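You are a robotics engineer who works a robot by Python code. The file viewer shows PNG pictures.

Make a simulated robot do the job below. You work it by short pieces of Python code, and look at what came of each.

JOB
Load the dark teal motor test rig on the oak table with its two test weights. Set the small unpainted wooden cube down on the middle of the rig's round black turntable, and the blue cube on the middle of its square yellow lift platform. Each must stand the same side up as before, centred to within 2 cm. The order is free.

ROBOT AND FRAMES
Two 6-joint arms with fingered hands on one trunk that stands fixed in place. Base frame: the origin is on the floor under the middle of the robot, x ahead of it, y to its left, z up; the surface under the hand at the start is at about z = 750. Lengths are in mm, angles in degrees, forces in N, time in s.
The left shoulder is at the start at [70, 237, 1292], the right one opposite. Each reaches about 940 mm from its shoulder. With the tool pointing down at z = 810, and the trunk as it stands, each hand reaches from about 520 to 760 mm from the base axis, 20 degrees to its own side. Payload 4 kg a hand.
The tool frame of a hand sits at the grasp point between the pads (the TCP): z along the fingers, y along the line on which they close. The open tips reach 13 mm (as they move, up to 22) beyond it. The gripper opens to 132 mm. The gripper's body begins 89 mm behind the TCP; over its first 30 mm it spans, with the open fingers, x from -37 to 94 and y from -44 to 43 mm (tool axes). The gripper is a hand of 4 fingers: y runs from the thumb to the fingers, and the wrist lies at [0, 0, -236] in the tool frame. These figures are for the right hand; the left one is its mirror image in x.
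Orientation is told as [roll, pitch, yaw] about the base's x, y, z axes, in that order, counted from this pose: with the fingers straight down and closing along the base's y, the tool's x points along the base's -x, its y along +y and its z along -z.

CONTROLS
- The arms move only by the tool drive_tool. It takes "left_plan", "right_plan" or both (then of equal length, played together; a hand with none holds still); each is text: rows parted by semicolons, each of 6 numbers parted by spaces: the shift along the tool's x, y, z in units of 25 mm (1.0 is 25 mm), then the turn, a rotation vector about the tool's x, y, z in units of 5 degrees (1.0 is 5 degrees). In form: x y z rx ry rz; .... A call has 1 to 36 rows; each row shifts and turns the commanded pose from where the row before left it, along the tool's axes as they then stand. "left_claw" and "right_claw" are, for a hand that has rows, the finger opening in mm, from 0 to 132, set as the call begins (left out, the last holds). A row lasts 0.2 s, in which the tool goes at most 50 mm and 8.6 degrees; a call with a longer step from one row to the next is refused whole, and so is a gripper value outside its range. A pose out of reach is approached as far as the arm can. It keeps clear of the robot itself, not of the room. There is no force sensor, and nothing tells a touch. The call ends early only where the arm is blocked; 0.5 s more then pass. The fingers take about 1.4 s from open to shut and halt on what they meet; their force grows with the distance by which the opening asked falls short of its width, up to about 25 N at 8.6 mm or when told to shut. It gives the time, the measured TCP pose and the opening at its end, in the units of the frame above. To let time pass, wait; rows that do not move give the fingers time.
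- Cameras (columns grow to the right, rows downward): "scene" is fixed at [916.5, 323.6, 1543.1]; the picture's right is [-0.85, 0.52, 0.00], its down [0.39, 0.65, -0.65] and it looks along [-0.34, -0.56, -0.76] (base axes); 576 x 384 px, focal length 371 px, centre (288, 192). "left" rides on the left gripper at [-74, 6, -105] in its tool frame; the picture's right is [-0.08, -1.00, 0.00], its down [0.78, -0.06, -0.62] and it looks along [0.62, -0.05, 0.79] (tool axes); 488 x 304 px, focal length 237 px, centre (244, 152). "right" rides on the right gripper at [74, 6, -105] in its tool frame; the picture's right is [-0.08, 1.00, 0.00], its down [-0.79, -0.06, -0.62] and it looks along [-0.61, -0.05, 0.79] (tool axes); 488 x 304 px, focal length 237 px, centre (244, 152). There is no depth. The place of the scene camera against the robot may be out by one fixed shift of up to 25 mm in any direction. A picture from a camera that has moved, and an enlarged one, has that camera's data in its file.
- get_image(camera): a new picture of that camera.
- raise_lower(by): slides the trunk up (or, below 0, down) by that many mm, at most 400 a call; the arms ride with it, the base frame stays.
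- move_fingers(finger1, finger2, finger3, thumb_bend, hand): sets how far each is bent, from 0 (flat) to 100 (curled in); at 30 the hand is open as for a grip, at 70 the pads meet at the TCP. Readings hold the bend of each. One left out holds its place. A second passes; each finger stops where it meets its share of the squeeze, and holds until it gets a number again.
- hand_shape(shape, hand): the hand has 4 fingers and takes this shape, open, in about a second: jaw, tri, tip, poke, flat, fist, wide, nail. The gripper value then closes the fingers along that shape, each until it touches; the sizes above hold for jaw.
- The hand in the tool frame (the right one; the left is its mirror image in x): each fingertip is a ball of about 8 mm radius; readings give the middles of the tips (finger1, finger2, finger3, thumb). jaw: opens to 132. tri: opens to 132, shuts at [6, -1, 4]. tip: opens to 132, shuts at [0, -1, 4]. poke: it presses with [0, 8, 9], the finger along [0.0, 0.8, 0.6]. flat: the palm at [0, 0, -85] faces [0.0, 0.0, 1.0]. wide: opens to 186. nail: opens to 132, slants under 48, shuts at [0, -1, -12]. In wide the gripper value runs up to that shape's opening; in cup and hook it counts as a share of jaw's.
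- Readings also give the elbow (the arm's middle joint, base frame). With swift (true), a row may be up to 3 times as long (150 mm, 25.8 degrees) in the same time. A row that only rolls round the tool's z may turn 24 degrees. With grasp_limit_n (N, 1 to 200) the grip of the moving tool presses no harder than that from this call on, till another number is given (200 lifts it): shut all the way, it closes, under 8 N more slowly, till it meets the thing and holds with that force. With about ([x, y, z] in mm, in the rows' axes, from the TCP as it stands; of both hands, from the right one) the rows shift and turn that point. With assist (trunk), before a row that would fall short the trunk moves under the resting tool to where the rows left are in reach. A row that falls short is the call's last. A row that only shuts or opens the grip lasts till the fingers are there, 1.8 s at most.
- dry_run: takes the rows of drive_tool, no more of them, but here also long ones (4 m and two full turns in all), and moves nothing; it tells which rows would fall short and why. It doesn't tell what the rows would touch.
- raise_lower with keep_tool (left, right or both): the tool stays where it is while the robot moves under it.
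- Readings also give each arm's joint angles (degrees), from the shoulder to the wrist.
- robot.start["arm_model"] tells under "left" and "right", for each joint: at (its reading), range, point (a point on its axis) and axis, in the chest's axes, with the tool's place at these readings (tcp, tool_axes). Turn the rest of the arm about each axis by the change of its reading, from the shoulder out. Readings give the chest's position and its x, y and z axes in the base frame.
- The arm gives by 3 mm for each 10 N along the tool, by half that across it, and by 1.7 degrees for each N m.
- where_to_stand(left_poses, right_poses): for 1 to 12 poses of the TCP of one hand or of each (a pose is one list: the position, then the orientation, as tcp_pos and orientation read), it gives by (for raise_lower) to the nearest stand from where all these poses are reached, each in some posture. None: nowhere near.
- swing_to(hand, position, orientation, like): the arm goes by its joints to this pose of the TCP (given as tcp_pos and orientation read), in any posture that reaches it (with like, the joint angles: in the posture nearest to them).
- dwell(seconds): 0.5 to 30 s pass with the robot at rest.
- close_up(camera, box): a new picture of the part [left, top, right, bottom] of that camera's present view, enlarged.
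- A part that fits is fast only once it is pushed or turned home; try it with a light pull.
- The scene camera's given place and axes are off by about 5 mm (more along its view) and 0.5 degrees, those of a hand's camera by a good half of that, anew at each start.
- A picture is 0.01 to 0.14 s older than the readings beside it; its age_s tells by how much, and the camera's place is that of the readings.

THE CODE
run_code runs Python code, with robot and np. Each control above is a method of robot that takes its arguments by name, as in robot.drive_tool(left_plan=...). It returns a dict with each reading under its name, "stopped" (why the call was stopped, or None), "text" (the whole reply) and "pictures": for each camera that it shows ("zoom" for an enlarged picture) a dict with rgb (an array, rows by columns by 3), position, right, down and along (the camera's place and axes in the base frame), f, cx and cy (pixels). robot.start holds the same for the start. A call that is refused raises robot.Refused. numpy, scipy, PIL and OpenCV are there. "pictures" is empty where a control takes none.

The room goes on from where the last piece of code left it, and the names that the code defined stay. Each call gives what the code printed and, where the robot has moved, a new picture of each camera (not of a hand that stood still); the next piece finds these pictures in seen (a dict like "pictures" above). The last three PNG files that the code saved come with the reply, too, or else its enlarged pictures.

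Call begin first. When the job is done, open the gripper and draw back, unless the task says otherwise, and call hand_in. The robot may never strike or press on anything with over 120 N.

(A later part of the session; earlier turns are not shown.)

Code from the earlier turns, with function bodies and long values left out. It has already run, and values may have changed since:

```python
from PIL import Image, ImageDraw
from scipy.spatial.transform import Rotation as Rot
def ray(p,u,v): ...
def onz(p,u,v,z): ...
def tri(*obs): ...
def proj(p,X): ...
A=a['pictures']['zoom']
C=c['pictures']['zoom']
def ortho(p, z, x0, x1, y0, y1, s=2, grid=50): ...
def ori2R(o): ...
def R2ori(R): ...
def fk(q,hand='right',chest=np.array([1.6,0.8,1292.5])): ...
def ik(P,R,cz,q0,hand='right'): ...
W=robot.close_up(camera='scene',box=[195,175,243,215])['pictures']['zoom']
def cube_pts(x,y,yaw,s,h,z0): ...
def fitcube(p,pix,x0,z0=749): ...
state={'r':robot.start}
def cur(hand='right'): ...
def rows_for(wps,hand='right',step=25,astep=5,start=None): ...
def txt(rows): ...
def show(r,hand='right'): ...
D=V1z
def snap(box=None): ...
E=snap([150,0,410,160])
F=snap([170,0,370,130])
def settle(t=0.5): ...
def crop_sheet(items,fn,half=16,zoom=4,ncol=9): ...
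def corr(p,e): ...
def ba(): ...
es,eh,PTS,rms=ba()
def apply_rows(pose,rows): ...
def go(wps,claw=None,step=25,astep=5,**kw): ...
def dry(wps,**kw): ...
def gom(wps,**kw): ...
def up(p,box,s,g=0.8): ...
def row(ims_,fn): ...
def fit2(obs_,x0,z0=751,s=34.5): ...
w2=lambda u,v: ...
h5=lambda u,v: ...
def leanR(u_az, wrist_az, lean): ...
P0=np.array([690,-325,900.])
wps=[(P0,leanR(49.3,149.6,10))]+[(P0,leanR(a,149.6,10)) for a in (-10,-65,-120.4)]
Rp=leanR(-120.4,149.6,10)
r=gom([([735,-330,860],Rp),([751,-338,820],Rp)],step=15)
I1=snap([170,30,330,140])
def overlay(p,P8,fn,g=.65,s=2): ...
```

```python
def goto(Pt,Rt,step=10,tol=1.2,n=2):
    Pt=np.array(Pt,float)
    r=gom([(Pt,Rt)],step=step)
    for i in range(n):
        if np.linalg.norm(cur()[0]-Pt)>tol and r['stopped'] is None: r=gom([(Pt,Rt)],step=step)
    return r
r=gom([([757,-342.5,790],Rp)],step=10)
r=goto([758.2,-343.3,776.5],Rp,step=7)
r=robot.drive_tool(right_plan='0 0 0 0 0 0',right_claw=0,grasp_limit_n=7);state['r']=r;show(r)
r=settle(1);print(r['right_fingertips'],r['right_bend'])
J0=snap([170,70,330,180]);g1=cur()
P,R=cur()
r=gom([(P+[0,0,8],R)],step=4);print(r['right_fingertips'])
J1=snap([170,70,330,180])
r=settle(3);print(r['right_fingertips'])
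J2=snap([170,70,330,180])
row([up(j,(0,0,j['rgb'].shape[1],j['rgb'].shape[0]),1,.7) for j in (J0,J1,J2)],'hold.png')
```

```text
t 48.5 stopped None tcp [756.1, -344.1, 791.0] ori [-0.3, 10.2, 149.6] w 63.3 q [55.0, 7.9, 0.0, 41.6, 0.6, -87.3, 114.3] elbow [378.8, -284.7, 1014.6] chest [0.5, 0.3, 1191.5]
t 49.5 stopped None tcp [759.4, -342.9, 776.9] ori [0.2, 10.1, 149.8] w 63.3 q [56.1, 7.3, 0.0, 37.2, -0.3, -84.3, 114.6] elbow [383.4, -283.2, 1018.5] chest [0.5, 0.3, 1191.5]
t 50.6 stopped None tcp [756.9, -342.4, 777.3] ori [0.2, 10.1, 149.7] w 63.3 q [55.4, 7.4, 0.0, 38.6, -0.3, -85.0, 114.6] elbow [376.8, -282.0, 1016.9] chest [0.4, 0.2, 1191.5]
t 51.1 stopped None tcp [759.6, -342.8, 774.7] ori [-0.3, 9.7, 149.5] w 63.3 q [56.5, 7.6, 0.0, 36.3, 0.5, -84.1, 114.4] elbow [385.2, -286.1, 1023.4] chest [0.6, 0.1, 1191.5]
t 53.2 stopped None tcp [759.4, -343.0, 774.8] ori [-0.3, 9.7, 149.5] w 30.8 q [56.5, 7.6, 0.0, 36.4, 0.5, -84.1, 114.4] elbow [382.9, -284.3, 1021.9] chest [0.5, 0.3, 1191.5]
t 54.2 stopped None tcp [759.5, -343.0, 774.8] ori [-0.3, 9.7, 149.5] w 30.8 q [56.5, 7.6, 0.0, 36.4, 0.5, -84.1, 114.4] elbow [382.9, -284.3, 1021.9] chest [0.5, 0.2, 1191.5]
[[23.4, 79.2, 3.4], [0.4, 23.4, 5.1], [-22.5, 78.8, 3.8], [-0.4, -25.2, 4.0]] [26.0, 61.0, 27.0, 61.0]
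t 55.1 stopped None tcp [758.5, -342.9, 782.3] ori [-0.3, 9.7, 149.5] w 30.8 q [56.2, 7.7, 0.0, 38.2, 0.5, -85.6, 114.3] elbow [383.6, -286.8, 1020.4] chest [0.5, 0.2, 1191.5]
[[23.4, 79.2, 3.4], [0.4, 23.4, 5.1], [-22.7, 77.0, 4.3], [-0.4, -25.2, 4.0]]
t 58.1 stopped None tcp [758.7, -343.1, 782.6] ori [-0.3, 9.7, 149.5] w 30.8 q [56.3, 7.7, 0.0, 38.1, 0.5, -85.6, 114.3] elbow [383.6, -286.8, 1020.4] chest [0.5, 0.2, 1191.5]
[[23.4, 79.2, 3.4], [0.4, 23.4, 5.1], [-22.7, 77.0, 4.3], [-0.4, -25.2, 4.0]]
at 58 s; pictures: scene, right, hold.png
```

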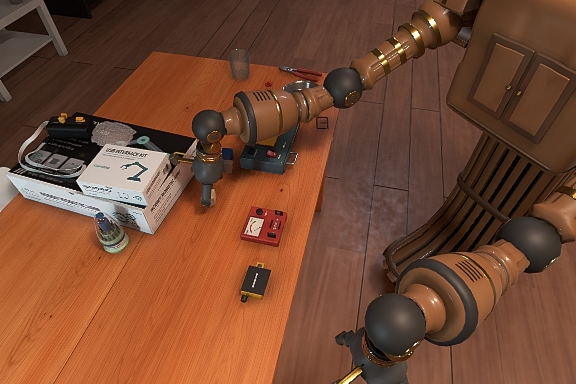

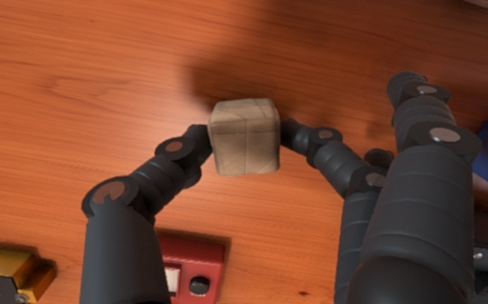

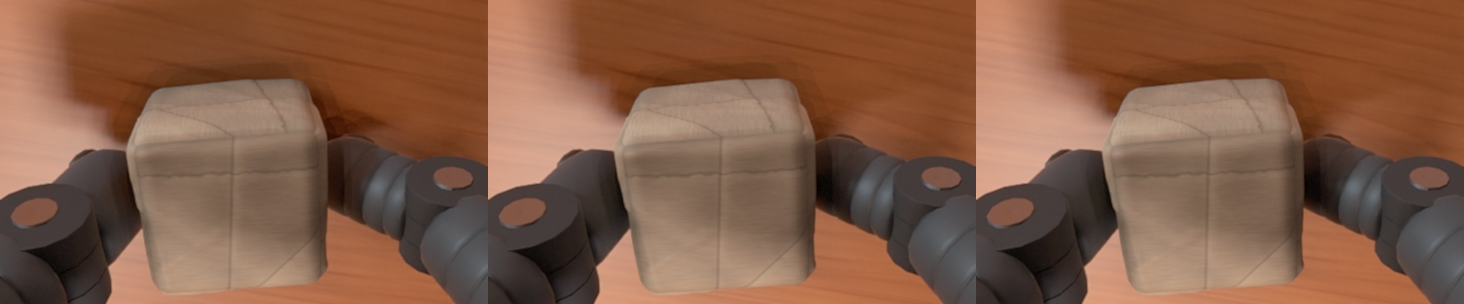

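```python
def Rz(a): return Rot.from_euler('z',a,degrees=True).as_matrix()
Rg=g1[1]
wps=[([757,-342,797],Rg),([735,-337,797],Rg),([725,-340,797],Rz(45)@Rg),([712,-345,797],Rz(90)@Rg)]
state['cmd']=cur();dry(wps+[([695,-355,797],Rz(135)@Rg),([685,-360,797],Rz(175.5)@Rg)],step=25,astep=8)
r=gom(wps[:2],step=6);print(r['right_fingertips'])
if r['right_grip_width']>29:
    r=gom(wps[2:],step=6,astep=4);print(r['right_fingertips'])
J3=snap([170,70,330,180])
```

```text
every row is in reach
right fingertips at the last pose, as now bent (base frame): [[712.0, -282.0, 798.0], [698.0, -340.0, 793.0], [747.0, -309.0, 790.0], [670.0, -380.0, 795.0]]
t 59.9 stopped None tcp [735.4, -336.4, 799.3] ori [-0.3, 9.7, 149.4] w 30.8 q [49.9, 7.8, 0.0, 52.7, 1.2, -93.9, 115.0] elbow [361.8, -287.9, 984.6] chest [0.5, 0.2, 1191.5]
[[23.4, 79.2, 3.4], [0.4, 23.4, 5.1], [-22.7, 77.0, 4.3], [-0.4, -25.2, 4.0]]
t 65.3 stopped None tcp [712.8, -346.5, 796.0] ori [-0.1, 9.5, -120.7] w 30.8 q [50.0, 13.8, 0.0, 50.7, 17.9, -97.9, 23.4] elbow [357.5, -321.3, 991.5] chest [0.4, 0.2, 1191.5]
[[23.4, 79.2, 3.4], [0.4, 23.4, 5.1], [-22.7, 77.0, 4.3], [-0.4, -25.2, 4.0]]
at 65 s; pictures: scene, right, 142_zoom.png
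```

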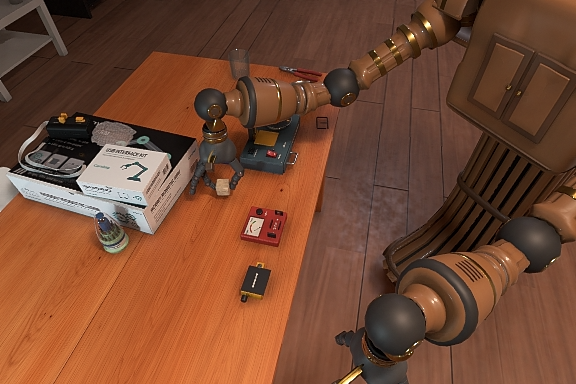

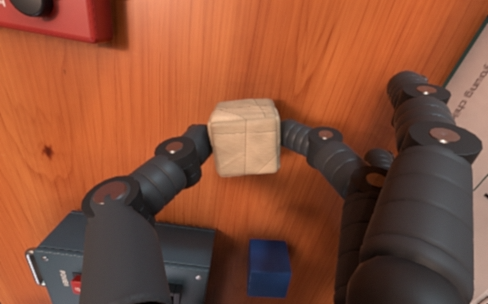

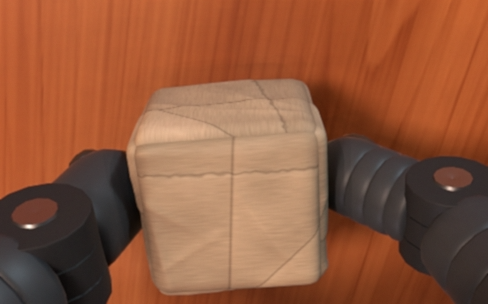

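```python
Re=Rz(175.5)@Rg
r=gom([([695,-355,797],Rz(135)@Rg),([686,-360,797],Re)],step=6,astep=4);print(r['right_fingertips'])
if r['right_grip_width']>29:
    r=gom([([686,-360,782],Re)],step=5)
    P,R=cur()
    r=gom([([P[0],P[1],774.3],R)],step=3)
J4=snap([170,70,330,180])
robot.close_up(camera='scene',box=[200,160,270,215])
```

```text
t 70.3 stopped None tcp [686.6, -359.5, 797.0] ori [-0.1, 9.5, -35.0] w 30.8 q [57.6, 12.9, 0.0, 36.8, 10.8, -103.7, -64.7] elbow [382.4, -317.7, 1031.6] chest [0.6, 0.3, 1191.5]
[[23.4, 79.2, 3.4], [0.4, 23.4, 5.1], [-22.7, 77.0, 4.3], [-0.4, -25.2, 4.0]]
t 71.7 stopped None tcp [685.1, -359.0, 783.2] ori [-0.5, 10.0, -35.0] w 30.8 q [58.2, 12.6, 0.0, 33.2, 10.3, -101.4, -65.1] elbow [383.7, -314.4, 1033.9] chest [0.6, 0.3, 1191.5]
t 72.5 stopped None tcp [685.0, -359.9, 775.2] ori [-0.5, 9.9, -35.0] w 31.0 q [58.2, 12.6, 0.0, 32.1, 10.3, -100.1, -65.3] elbow [380.8, -317.3, 1032.6] chest [0.2, 0.5, 1191.6]
at 73 s; pictures: scene, right, 148_zoom.png, 149_zoom.png
```

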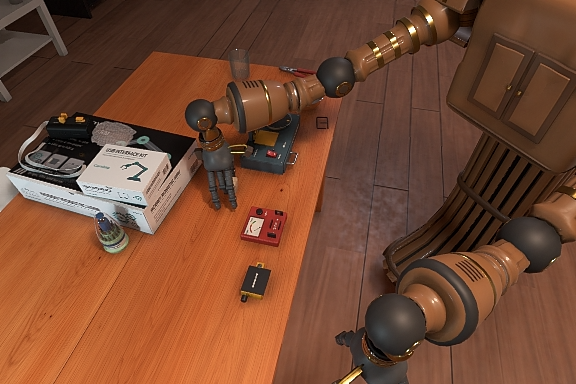

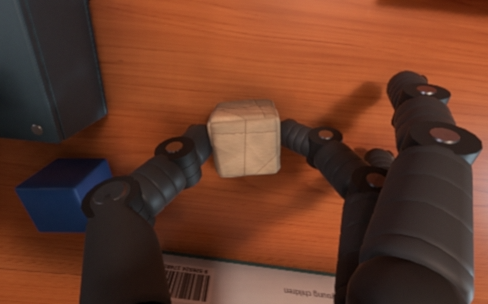

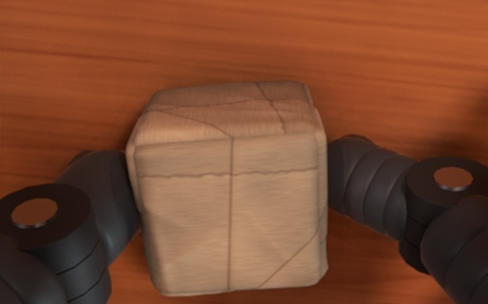

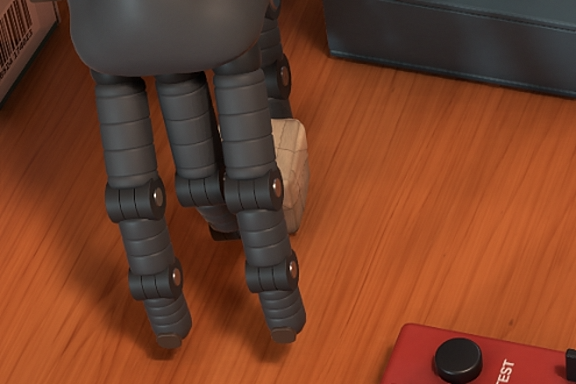

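```python
r=robot.drive_tool(right_plan='0 0 0 0 0 0',right_claw=60);state['r']=r;show(r);print(r['right_fingertips'])
P,R=cur()
r=gom([(P+[0,0,40],R),([660,-340,840],leanR(55,145,0))],step=10);print(r['right_fingertips'])
r=robot.raise_lower(by=100,keep_tool='right');state['r']=r;show(r);print(r['left_tcp_pos'])
K1=snap([170,20,330,130])
for w in (36,28,20,10,0,60):
    r=robot.drive_tool(right_plan='0 0 0 0 0 0',right_claw=w);state['r']=r
    print(w,r['clock'],r['right_grip_width'],r['right_fingertips'],r['right_bend'])
W3=robot.close_up(camera='scene',box=[205,163,253,203])['pictures']['zoom']
```

```text
t 74.2 stopped None tcp [685.6, -360.3, 773.0] ori [-0.5, 9.9, -35.1] w 59.1 q [58.3, 12.6, 0.0, 31.6, 10.2, -99.8, -65.3] elbow [381.8, -317.8, 1036.0] chest [0.5, 0.2, 1191.5]
[[23.7, 100.7, -10.7], [0.0, 37.6, 4.5], [-23.3, 102.5, -11.5], [0.2, -38.7, 4.3]]
t 76.5 stopped None tcp [657.6, -338.3, 840.3] ori [0.3, 0.0, -35.0] w 59.1 q [44.0, 11.8, 0.0, 70.5, 9.6, -114.7, -59.2] elbow [335.2, -309.7, 962.7] chest [0.5, 0.3, 1191.5]
[[23.7, 100.7, -10.7], [0.0, 37.6, 4.5], [-22.6, 102.2, -11.7], [0.2, -38.7, 4.3]]
t 78.6 stopped None tcp [657.1, -338.4, 839.8] ori [0.2, 0.1, -35.0] w 59.1 q [39.7, 10.8, 0.0, 61.1, 8.7, -101.1, -60.3] elbow [318.9, -307.0, 1038.8] chest [1.2, -0.3, 1292.6]
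[699.4, 236.1, 930.5]
36 80.1 36.8 [[23.3, 98.1, -8.1], [0.3, 25.5, 5.2], [-23.1, 99.7, -9.9], [0.3, -28.1, 3.3]] [5.0, 60.0, 3.0, 58.0]
28 81.4 26.4 [[23.3, 102.0, -12.0], [0.4, 20.4, 5.9], [-22.3, 102.0, -11.5], [-0.8, -22.9, 4.4]] [2.0, 62.0, 1.0, 62.0]
20 82.5 18.9 [[22.5, 98.8, -9.4], [-0.5, 13.8, 3.1], [-22.9, 98.8, -9.2], [-0.3, -17.4, 3.2]] [5.0, 68.0, 5.0, 64.0]
10 83.6 9.9 [[22.2, 100.6, -8.6], [-0.2, 10.8, 5.2], [-23.2, 97.9, -7.3], [-0.1, -13.3, 4.1]] [3.0, 68.0, 5.0, 67.0]
0 84.5 0.0 [[22.9, 95.2, -6.4], [0.0, 5.2, 5.1], [-22.7, 98.1, -8.5], [0.6, -8.6, 2.8]] [8.0, 71.0, 5.0, 70.0]
60 86.0 59.9 [[21.9, 101.5, -11.1], [-0.1, 37.9, 5.4], [-22.2, 99.7, -10.4], [-0.3, -39.8, 4.4]] [1.0, 52.0, 3.0, 52.0]
at 86 s; pictures: scene, right, left, 155_zoom.png, 162_zoom.png
```

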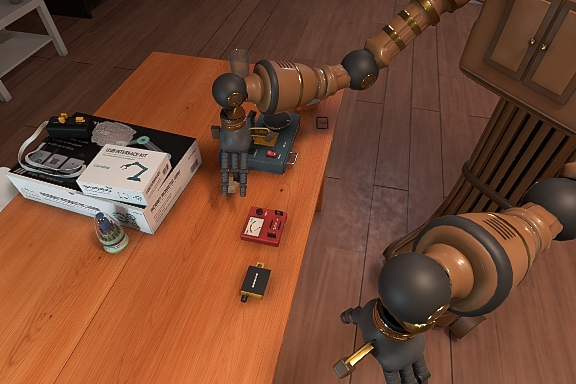

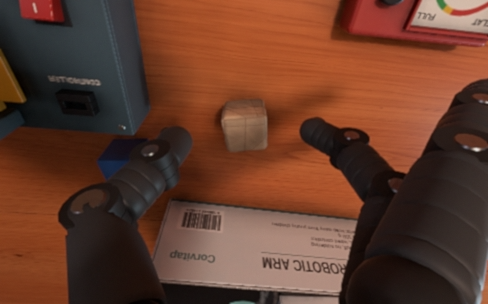

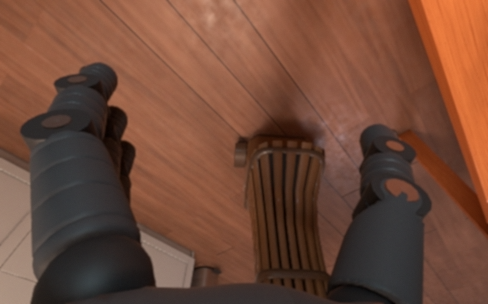

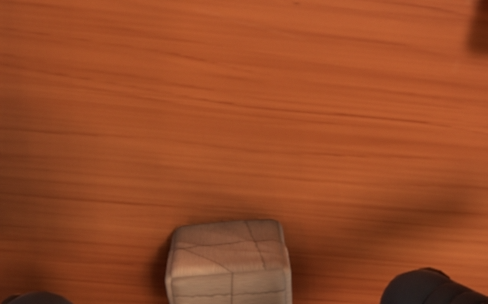

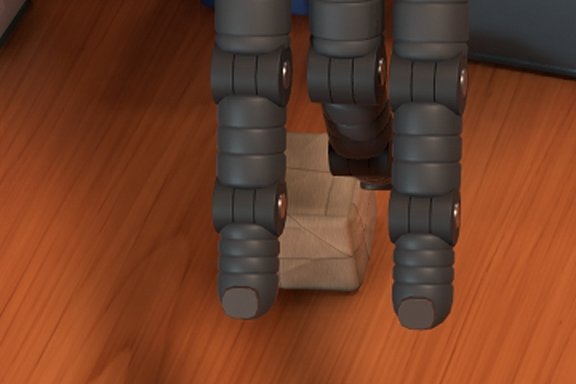

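```python
r=robot.move_fingers(finger1=0,finger3=0,finger2=52,thumb_bend=52,hand='right');print(r['right_shape'],r['right_grip_width'],r['right_fingertips'],r['right_bend'])
r=robot.move_fingers(finger1=0,finger3=0,finger2=78,thumb_bend=78,hand='right');print(r['right_shape'],r['right_grip_width'],r['right_fingertips'],r['right_bend'])
r=robot.dwell(seconds=1);print(r['right_shape'],r['right_grip_width'],r['right_fingertips'],r['right_bend'])
r=robot.move_fingers(finger1=0,finger3=0,finger2=52,thumb_bend=52,hand='right');print(r['right_shape'],r['right_grip_width'],r['right_fingertips'],r['right_bend'])
state['r']=r
K1=snap([170,70,330,180])
overlay(corr(K1,eh),cube_pts(685,-359.5,55,34.5,34.5,751),'ov.png')
```

```text
fingers 125.3 [[23.3, 98.3, -8.3], [-0.1, 37.9, 5.4], [-22.5, 94.8, -5.2], [-0.3, -39.8, 4.4]] [4.0, 52.0, 8.0, 52.0]
fingers 105.7 [[23.3, 98.3, -8.3], [0.3, 23.6, 2.6], [-23.0, 102.6, -11.5], [-0.2, -20.9, 3.2]] [5.0, 62.0, 1.0, 62.0]
fingers 89.5 [[22.8, 97.4, -7.1], [0.1, 11.6, -0.5], [-23.0, 103.7, -14.0], [0.3, -4.2, -1.2]] [6.0, 70.0, 0.0, 72.0]
fingers 107.7 [[22.8, 97.4, -7.1], [0.1, 26.7, 5.3], [-23.0, 103.7, -14.0], [0.1, -22.1, 3.3]] [7.0, 58.0, 0.0, 62.0]
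at 91 s; pictures: scene, right, ov.png
```

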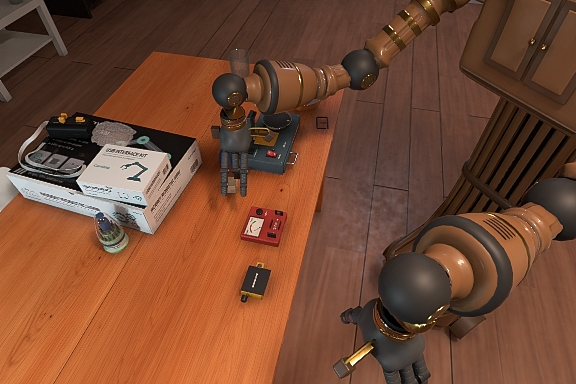

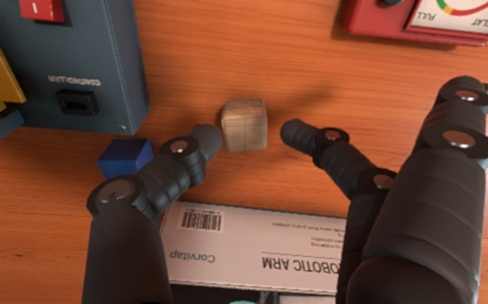

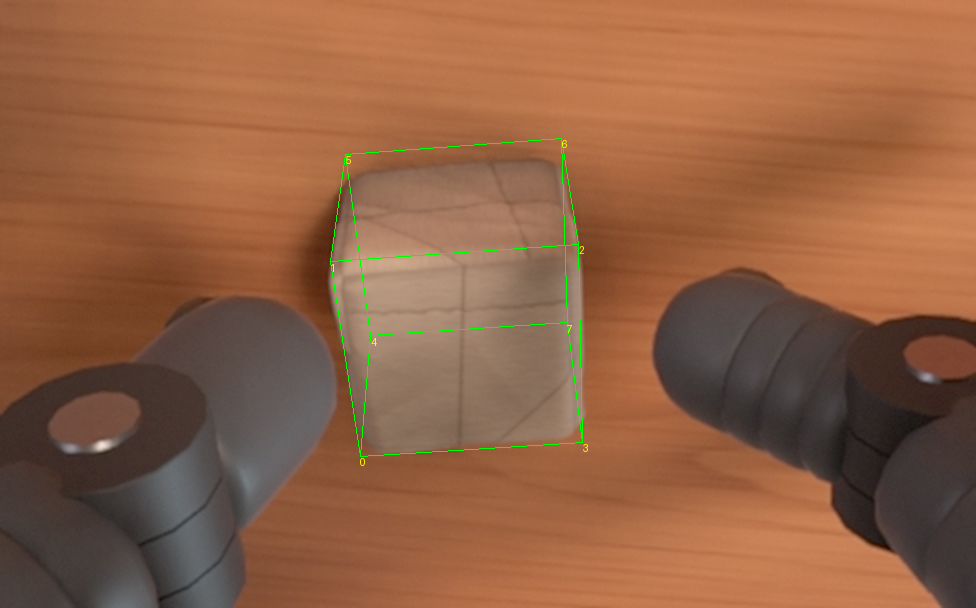

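```python
R45=leanR(55,145,45)
r=gom([([670,-348,855],leanR(55,145,5))],step=10)
r=robot.hand_shape(shape='tip',hand='right');state['r']=r
r=robot.drive_tool(right_plan='0 0 0 0 0 0',right_claw=58);state['r']=r;print(r['right_shape'],r['right_grip_width'],r['right_fingertips'])
state['cmd']=cur()
dry([([678.7,-355.2,850],R45),([678.7,-355.2,777.5],R45)])
r=gom([([678.7,-355.2,850],R45),([678.7,-355.2,815],R45)],step=10,astep=5)
settle()
L1=snap([150,100,350,230])
overlay(corr(L1,eh),cube_pts(686.2,-360.4,55,34.5,34.5,751),'ov.png')
Sz=robot.close_up(camera='scene',box=[200,120,330,230])['pictures']['zoom'];up(Sz,(0,0,576,384),1.6).save('sz.png')
```

```text
t 92.2 stopped None tcp [671.0, -347.5, 854.8] ori [-0.3, -5.1, -35.1] w 127.7 q [39.3, 10.6, 0.0, 64.1, 5.5, -99.5, -60.4] elbow [317.5, -302.2, 1039.8] chest [1.2, -0.5, 1292.6]
tip 57.3 [[23.6, 102.1, -11.4], [0.2, 36.2, 5.7], [-23.4, 99.2, -9.4], [0.2, -39.8, 3.5]]
every row is in reach
right fingertips at the last pose, as now bent (base frame): [[717.0, -259.0, 770.0], [702.0, -329.0, 775.0], [743.0, -281.0, 801.0], [659.0, -390.0, 775.0]]
t 98.2 stopped None tcp [679.6, -358.0, 815.5] ori [0.0, -45.0, -34.7] w 57.5 q [16.0, 3.4, 0.0, 83.5, -23.3, -62.7, -51.3] elbow [202.4, -257.1, 958.6] chest [1.4, -0.4, 1292.6]
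t 98.8 stopped None tcp [679.5, -358.1, 815.6] ori [0.0, -45.0, -34.7] w 57.5 q [16.0, 3.5, 0.0, 83.6, -23.2, -62.8, -51.3] elbow [202.4, -257.1, 958.6] chest [1.3, -0.4, 1292.6]
at 99 s; pictures: scene, right, ov.png, sz.png
```

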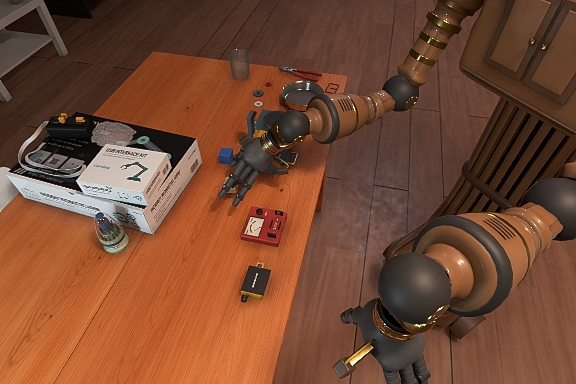

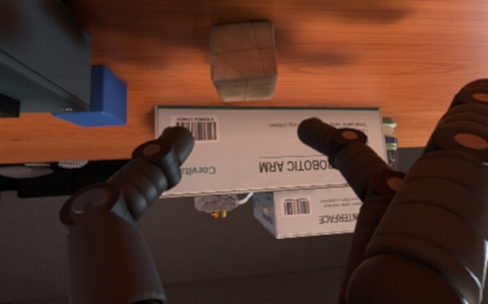

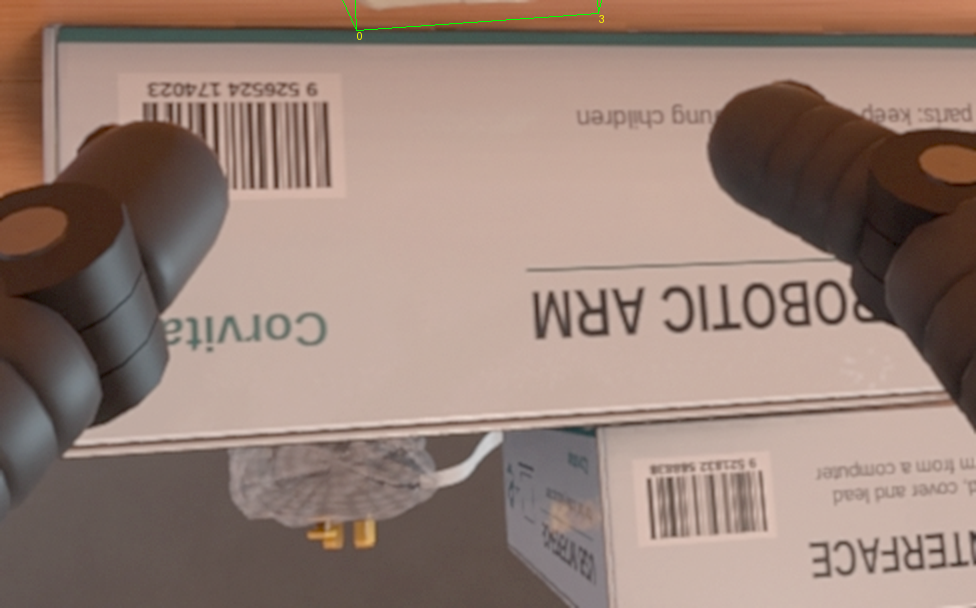

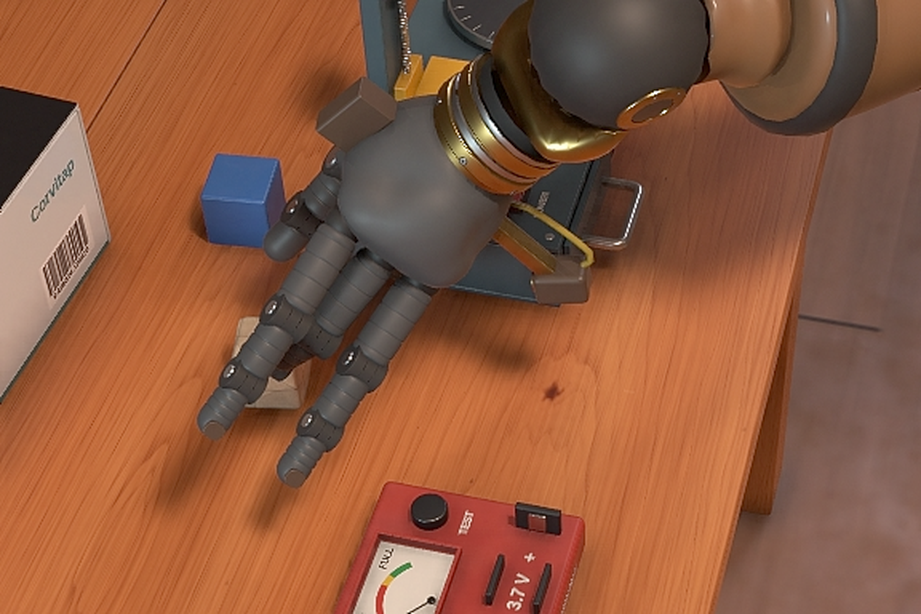

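```python
r=gom([([679,-355.5,792],R45)],step=6)
L2=snap([160,40,340,160])
overlay(corr(L2,eh),cube_pts(686.2,-360.4,55,34.5,34.5,751),'ov.png',g=.5)
r=gom([([679,-355.5,779],R45)],step=4)
L3=snap([160,70,340,190])
overlay(corr(L3,eh),cube_pts(686.2,-360.4,55,34.5,34.5,751),'ov2.png',g=.5)
Sz=robot.close_up(camera='scene',box=[200,130,310,220])['pictures']['zoom'];up(Sz,(0,0,576,384),1.6).save('sz.png')
P,R=cur();print('cube in tool',R.T@(np.array([686.2,-360.4,768.3])-P))
```

```text
t 99.9 stopped None tcp [679.2, -354.3, 791.9] ori [0.0, -45.0, -34.7] w 57.5 q [16.0, 2.7, 0.0, 79.7, -24.9, -59.2, -49.4] elbow [195.3, -254.4, 957.8] chest [1.3, -0.4, 1292.6]
t 101.1 stopped None tcp [678.0, -356.1, 778.5] ori [-0.1, -45.0, -35.2] w 57.5 q [15.9, 2.8, 0.0, 77.7, -25.6, -57.6, -47.9] elbow [201.3, -253.0, 957.4] chest [1.3, -0.4, 1292.6]
cube in tool [ 0.7  1.2 13.7]
at 101 s; pictures: scene, right, ov.png, ov2.png, sz.png
```

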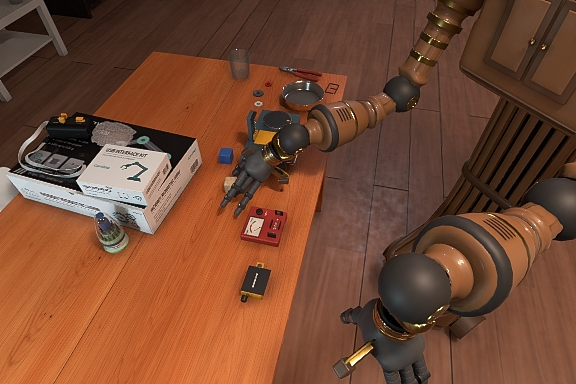

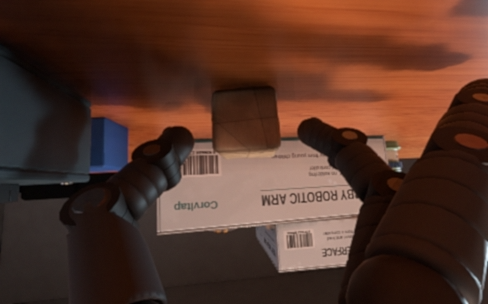

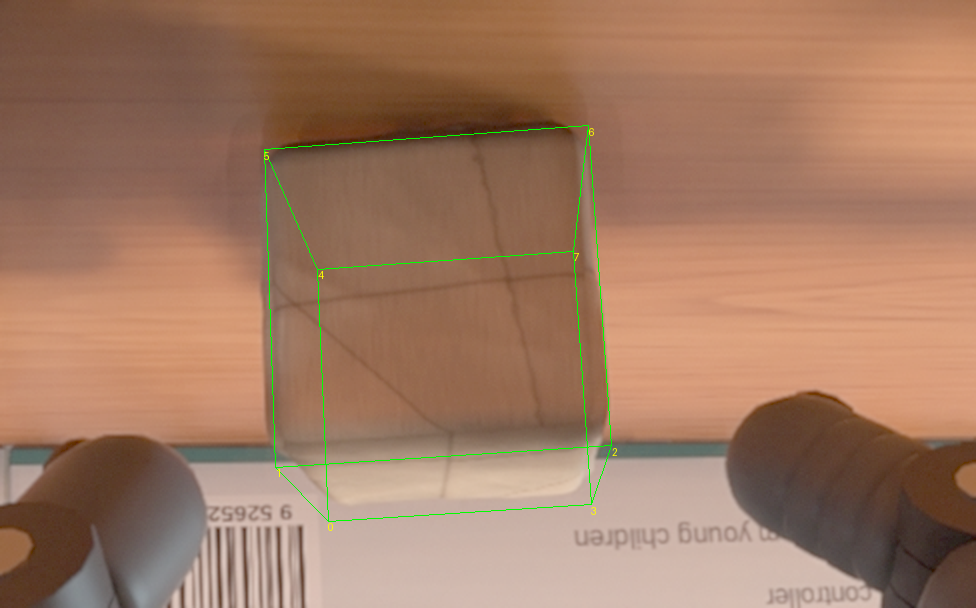

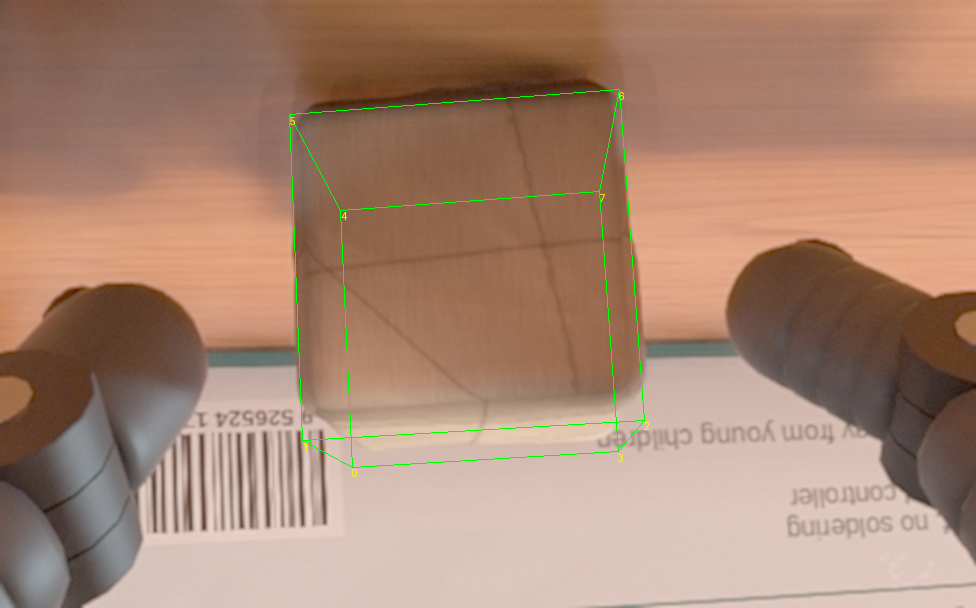

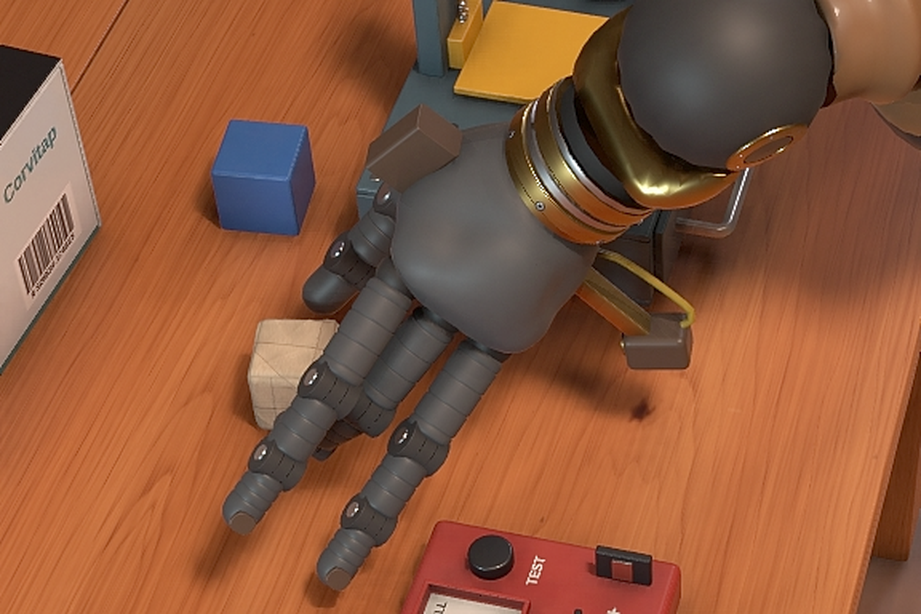

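```python
r=robot.drive_tool(right_plan='0 0 0 0 0 0',right_claw=0,grasp_limit_n=7);state['r']=r;show(r)
r=settle(1);print(r['right_fingertips'],r['right_bend'])
M0=snap([160,70,340,190]);g2=cur()
P,R=cur()
r=gom([(P+[0,0,8],R)],step=4);print(r['right_fingertips'],r['right_bend'])
M1=snap([160,70,340,190])
r=settle(3);print(r['right_fingertips'],r['right_bend'])
M2=snap([160,70,340,190])
row([up(j,(0,0,j['rgb'].shape[1],j['rgb'].shape[0]),1,.5) for j in (M0,M1,M2)],'hold.png')
```

```text
t 103.0 stopped None tcp [678.1, -356.1, 778.7] ori [-0.1, -45.0, -35.2] w 31.4 q [15.9, 2.8, 0.0, 77.7, -25.6, -57.6, -47.9] elbow [201.3, -253.0, 957.4] chest [1.3, -0.3, 1292.6]
t 104.0 stopped None tcp [678.1, -356.1, 778.7] ori [-0.1, -45.0, -35.2] w 31.4 q [15.9, 2.8, 0.0, 77.7, -25.6, -57.6, -47.9] elbow [201.3, -253.0, 957.4] chest [1.3, -0.4, 1292.6]
[[22.6, 83.5, 2.3], [-0.8, 23.2, 4.9], [-22.8, 79.6, 3.0], [-0.6, -26.0, 3.6]] [18.0, 61.0, 24.0, 60.0]
t 104.6 stopped None tcp [678.8, -356.2, 788.8] ori [0.0, -45.1, -35.2] w 31.4 q [16.0, 2.9, 0.0, 79.0, -25.2, -58.8, -48.6] elbow [199.4, -254.2, 958.8] chest [1.2, -0.3, 1292.6]
[[22.6, 83.5, 2.3], [-0.8, 23.2, 4.9], [-22.8, 79.6, 3.0], [-0.6, -26.0, 3.6]] [18.0, 61.0, 24.0, 60.0]
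t 107.6 stopped None tcp [678.8, -356.2, 788.7] ori [0.1, -44.9, -35.2] w 31.4 q [16.0, 2.9, 0.0, 79.0, -25.2, -58.8, -48.6] elbow [199.4, -254.2, 958.8] chest [1.3, -0.4, 1292.6]
[[22.6, 83.5, 2.3], [-0.8, 23.2, 4.9], [-22.8, 79.6, 3.0], [-0.6, -26.0, 3.6]] [18.0, 61.0, 24.0, 60.0]
at 108 s; pictures: scene, right, hold.png
```

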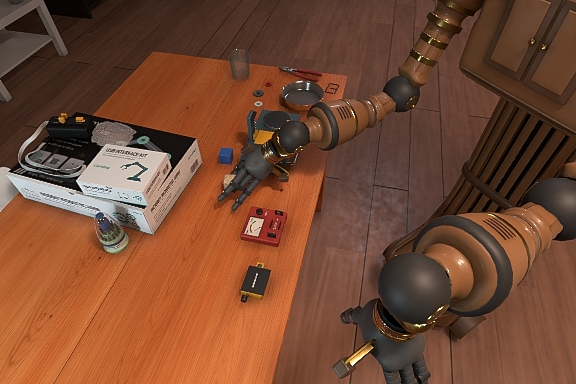

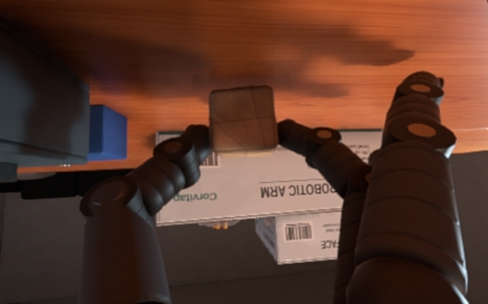

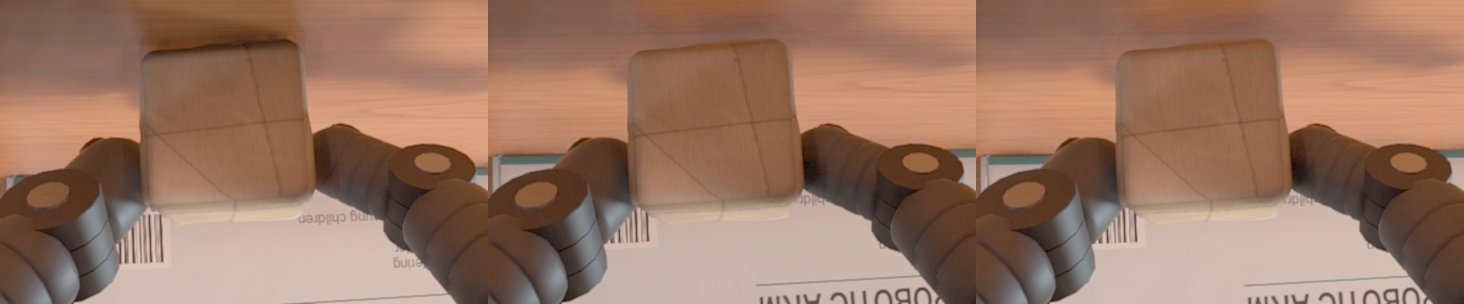

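```python
Rg2=g2[1]
def roll(R,a): return R@Rot.from_euler('z',a,degrees=True).as_matrix()
Pm=[715,-335,818]
state['cmd']=cur();dry([([682,-354,812],Rg2),(Pm,Rg2),(Pm,roll(Rg2,90)),([722,-330,818],roll(Rg2,179.9)),([722,-330,779],roll(Rg2,179.9))],astep=8)
r=gom([([682,-354,812],Rg2),(Pm,Rg2)],step=6);print(r['right_fingertips'])
if r['right_grip_width']>29:
    r=gom([(Pm,roll(Rg2,90))],astep=4);print(r['right_fingertips'])
M3=snap([160,70,340,190])
```

```text
every row is in reach
right fingertips at the last pose, as now bent (base frame): [[688.0, -408.0, 792.0], [711.0, -350.0, 773.0], [664.0, -387.0, 759.0], [739.0, -310.0, 774.0]]
t 110.2 stopped None tcp [714.5, -334.0, 816.2] ori [-0.1, -45.0, -35.2] w 31.4 q [22.3, 0.1, 0.0, 75.0, -27.6, -61.1, -49.3] elbow [236.2, -239.8, 970.6] chest [1.3, -0.3, 1292.6]
[[22.6, 83.5, 2.3], [-0.8, 23.2, 4.9], [-22.8, 79.6, 3.0], [-0.6, -26.0, 3.6]]
t 115.3 stopped None tcp [715.7, -336.0, 819.0] ori [44.8, -0.3, -125.2] w 31.4 q [22.7, 0.2, 0.0, 74.8, -27.8, -61.5, 40.6] elbow [234.9, -236.7, 976.3] chest [1.4, -0.3, 1292.6]
[[22.6, 83.5, 2.3], [-0.8, 23.2, 4.9], [-22.8, 79.6, 3.0], [-0.6, -26.0, 3.6]]
at 115 s; pictures: scene, right, 204_zoom.png
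```

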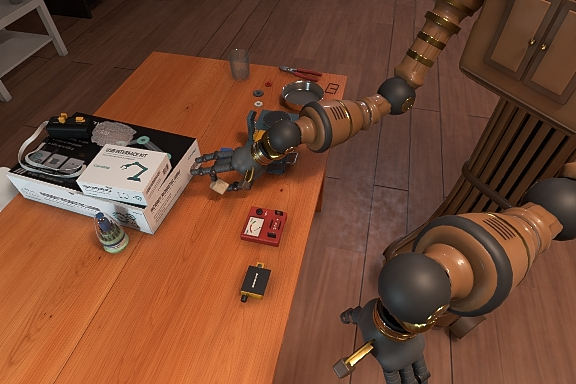

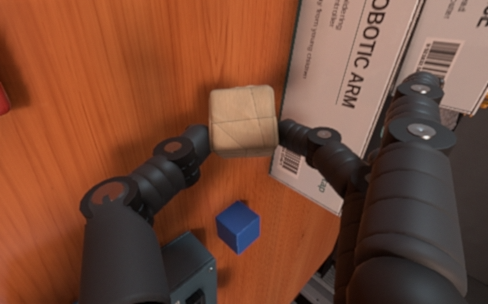

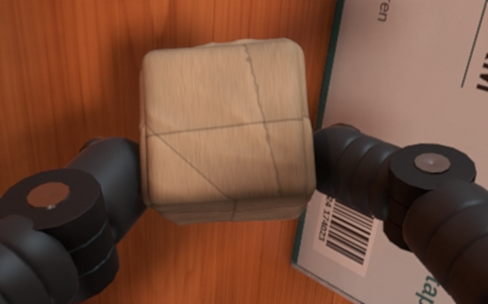

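```python
Rf=roll(Rg2,180)
r=gom([([722,-330,818],Rf)],astep=4);print(r['right_fingertips'])
if r['right_grip_width']>29:
    r=gom([([722,-330,786],Rf)],step=6)
    P,R=cur()
    r=gom([([P[0],P[1],778.5],R)],step=3);print(r['right_fingertips'])
M4=snap([160,70,340,190])
robot.close_up(camera='scene',box=[190,160,260,220])
```

```text
t 120.4 stopped None tcp [721.0, -330.5, 817.6] ori [-0.4, 45.2, 144.4] w 31.4 q [23.4, -0.3, 0.0, 73.2, -28.4, -60.3, 131.7] elbow [242.5, -237.0, 974.7] chest [1.3, -0.4, 1292.6]
[[22.6, 83.5, 2.3], [-0.8, 23.2, 4.9], [-22.8, 79.6, 3.0], [-0.6, -26.0, 3.6]]
t 122.1 stopped None tcp [721.8, -330.3, 784.3] ori [0.3, 45.3, 144.9] w 31.4 q [23.7, -0.5, 0.0, 67.2, -30.7, -55.7, 134.8] elbow [240.7, -236.1, 973.6] chest [1.4, -0.4, 1292.6]
t 122.7 stopped None tcp [722.3, -331.5, 780.0] ori [0.3, 45.1, 144.8] w 31.4 q [23.9, -0.5, 0.0, 66.3, -31.0, -55.0, 135.3] elbow [244.2, -233.1, 975.3] chest [1.4, -0.4, 1292.6]
[[22.6, 83.5, 2.3], [-0.8, 23.2, 4.9], [-22.8, 79.6, 3.0], [-0.6, -26.0, 3.6]]
at 123 s; pictures: scene, right, 210_zoom.png, 211_zoom.png
```

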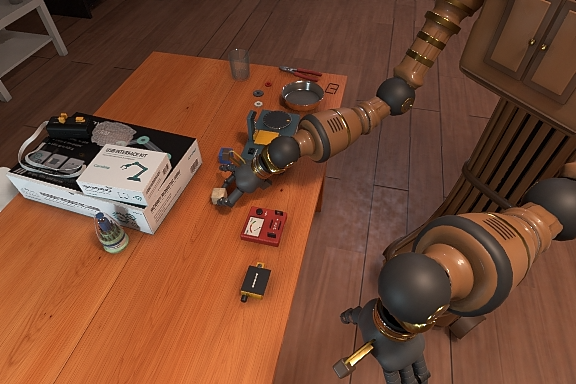

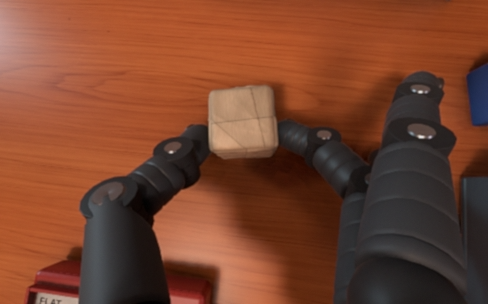

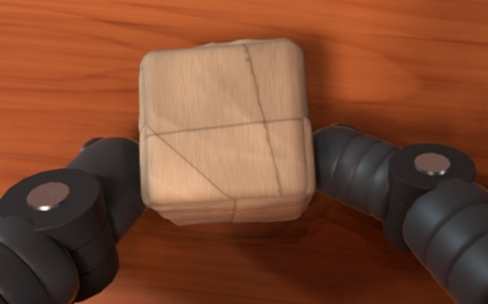

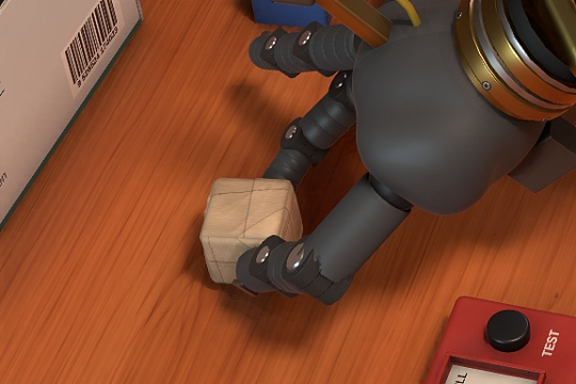

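```python
P,R=cur()
r=gom([(P+[0,0,-2],R)],step=3)
r=robot.drive_tool(right_plan='0 0 0 0 0 0',right_claw=56);state['r']=r;show(r);print(r['right_fingertips'])
P,R=cur()
r=gom([(P+[0,0,30],R),([705,-320,860],R)],step=10)
W4=robot.close_up(camera='scene',box=[195,175,243,215])['pictures']['zoom']
P0=np.array([700,-315,870.])
wps=[(P0,leanR(235,145,12))]+[(P0,leanR(a,145,12)) for a in (295,355,415)]
state['cmd']=cur();dry(wps,astep=8)
row([up(W,(170,90,400,320),2.4),up(W4,(170,90,400,320),2.4)],'cmp1.png')
```

```text
t 123.2 stopped None tcp [722.6, -330.4, 776.9] ori [0.4, 45.2, 144.9] w 31.4 q [24.0, -0.5, 0.0, 65.6, -31.1, -54.6, 135.6] elbow [243.4, -234.0, 977.6] chest [1.4, -0.4, 1292.6]
t 124.9 stopped None tcp [723.0, -330.4, 776.9] ori [0.4, 45.2, 144.9] w 55.6 q [24.1, -0.5, 0.0, 65.5, -31.2, -54.5, 135.6] elbow [243.4, -234.0, 977.6] chest [1.3, -0.3, 1292.6]
[[22.3, 99.0, -9.5], [-0.1, 35.8, 6.6], [-23.7, 102.9, -11.6], [0.7, -37.4, 3.9]]
t 127.1 stopped None tcp [703.9, -318.0, 860.4] ori [0.4, 45.2, 144.9] w 55.4 q [21.1, -2.2, 0.0, 83.8, -28.7, -68.0, 127.3] elbow [229.0, -224.9, 970.1] chest [1.1, -0.2, 1292.6]
every row is in reach
right fingertips at the last pose, as now bent (base frame): [[738.0, -219.0, 876.0], [722.0, -288.0, 864.0], [776.0, -244.0, 886.0], [680.0, -347.0, 866.0]]
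at 127 s; pictures: scene, right, cmp1.png
```

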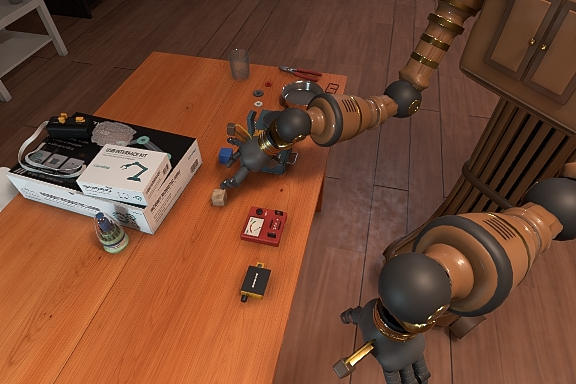

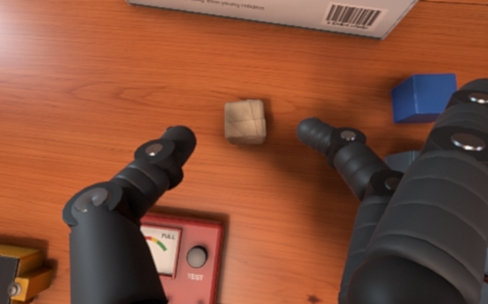

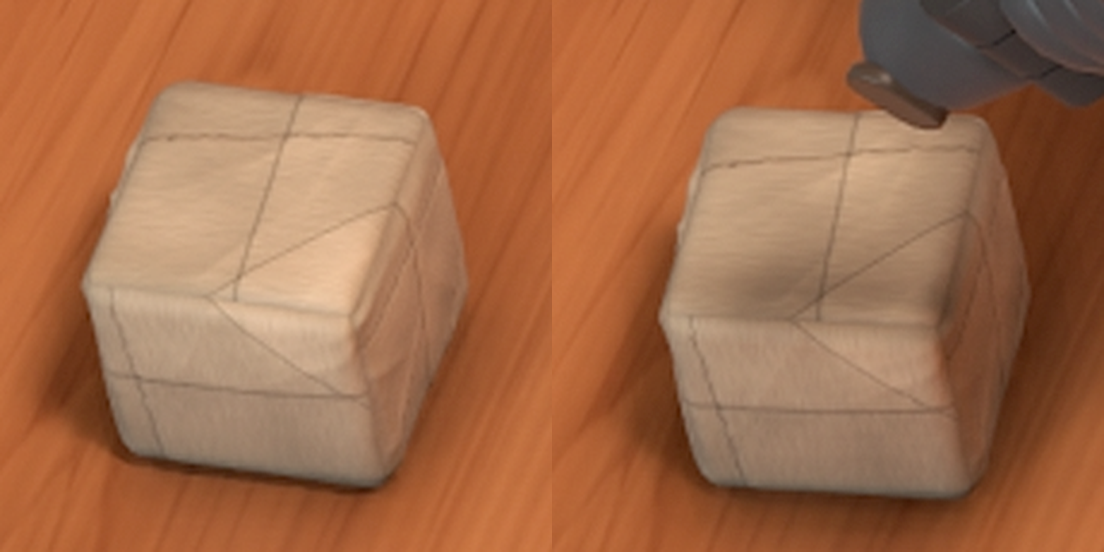

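```python
Ac,Cc,Dc,Ec,Fc=corr(A,es),corr(C,eh),corr(D,eh),corr(E,eh),corr(F,eh)
pc=np.mean([PTS[k] for k in('p1','p2','p3','p4')],0);print('platform centre',pc)
ea=np.array([1,1,0])/2**.5;el_=np.array([1,-1,0])/2**.5
def rel(X): return np.array([(X-pc)@ea,(X-pc)@el_,X[2]])
for n,o in [('teal far -',[(Ac,253,77),(Dc,192,253),(Ec,283,110)]),('teal far +',[(Ac,238,106),(Dc,247,250),(Ec,367,104)]),
            ('cap near -',[(Ac,275,83),(Dc,194,231),(Ec,296,66)]),('cap near +',[(Ac,262,107),(Dc,239,228),(Ec,361,62)]),
            ('switch O',[(Ac,343,246),(Dc,301,73),(Cc,328,185)]),('switch I',[(Ac,324,240),(Dc,301,94)]),('socket',[(Ac,254,230),(Dc,297,159)])]:
    X,e=tri(*o);print(n,X,rel(X),e)
row([up(A,(210,60,430,280),2.5),up(D,(170,50,340,270),2.5)],'post.png')
# turntable rim check
im=[]
for p,box,s in ((Ac,(285,65,425,165),4),(Dc,(20,60,170,200),3.5),(Cc,(120,60,250,180),3.5)):
    i=up(p,box,s,.6);d=ImageDraw.Draw(i)
    for t in np.arange(0,360,10):
        u,v=(proj(p,[446.5+45*np.cos(np.radians(t)),-506.6+45*np.sin(np.radians(t)),804])-box[:2])*s;d.ellipse([u-1,v-1,u+1,v+1],fill=(0,255,0))
    im.append(i)
row(im,'tt.png')
for cz in (1292,1322):
    for P,R in [([645,-474,777],leanR(231,141,3)),([645,-474,925],leanR(231,141,3)),([580,-460,925],leanR(228,138,3)),([518,-447,925],leanR(225,135,3)),([518,-447,829],leanR(225,135,3))]:
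        q,e,el=ik(np.array(P),R,cz,[46,6,0,52,-6,-88,120]);print(cz,P,q,round(e,1),el)
```

```text
platform centre [ 518.6 -447.3  802.5]
teal far - [ 539.5 -496.6  883.1] [-20.2  49.6 883.1] [0.6, 0.8, 0.3]
teal far + [ 566.8 -468.5  884.7] [ 19.1  49.1 884.7] [0.3, 0.3, 0.4]
cap near - [ 528.6 -479.9  882.6] [-16.   30.1 882.6] [0.7, 0.8, 0.5]
cap near + [ 550.7 -459.5  881.7] [ 14.   31.3 881.7] [1.2, 1.2, 0.1]
switch O [ 534.9 -373.4  802.2] [ 63.8 -40.8 802.2] [0.4, 0.8, 0.6]
switch I [ 545.4 -382.9  806.1] [ 64.4 -26.6 806.1] [0.0, 0.0]
socket [ 584.5 -423.6  804. ] [ 63.3  29.8 804. ] [0.6, 0.6]
1292 [645, -474, 777] [ 40.1  21.8   0.   45.2  15.3 -84.8 113.9] 0.0 [ 309.4 -368.8 1057.7]
1292 [645, -474, 925] [  42.3   25.8    0.    65.3   18.5 -106.8  117.4] 0.0 [ 311.7 -391.7 1074.8]
1292 [580, -460, 925] [  29.7   30.8    0.    84.6   27.4 -112.8  128.1] 0.0 [ 251.1 -419.5 1040.6]
1292 [518, -447, 925] [  18.6   37.5    0.    99.5   37.4 -114.1  140.4] 0.0 [ 191.4 -454.  1032.7]
1292 [518, -447, 829] [  13.3   32.1    0.    91.5   30.1 -102.5  135.3] 0.0 [ 171.8 -426.5 1004.2]
1322 [645, -474, 777] [ 41.9  20.8   0.   37.3  14.3 -78.7 112.6] 0.0 [ 318.3 -363.  1093.7]
1322 [645, -474, 925] [  40.9   25.1    0.    62.7   18.1 -102.9  117. ] 0.0 [ 307.4 -388.  1097.5]
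1322 [580, -460, 925] [  27.9   29.9    0.    82.5   26.2 -109.   127.3] 0.0 [ 244.4 -414.2 1062.2]
1322 [518, -447, 925] [  16.5   36.     0.    97.5   35.1 -110.6  138.9] 0.0 [ 183.7 -446.3 1053. ]
1322 [518, -447, 829] [ 12.5  30.3   0.   88.1  28.  -98.7 133.7] 0.0 [ 168.9 -416.7 1027. ]
at 127 s; pictures: post.png, tt.png
```

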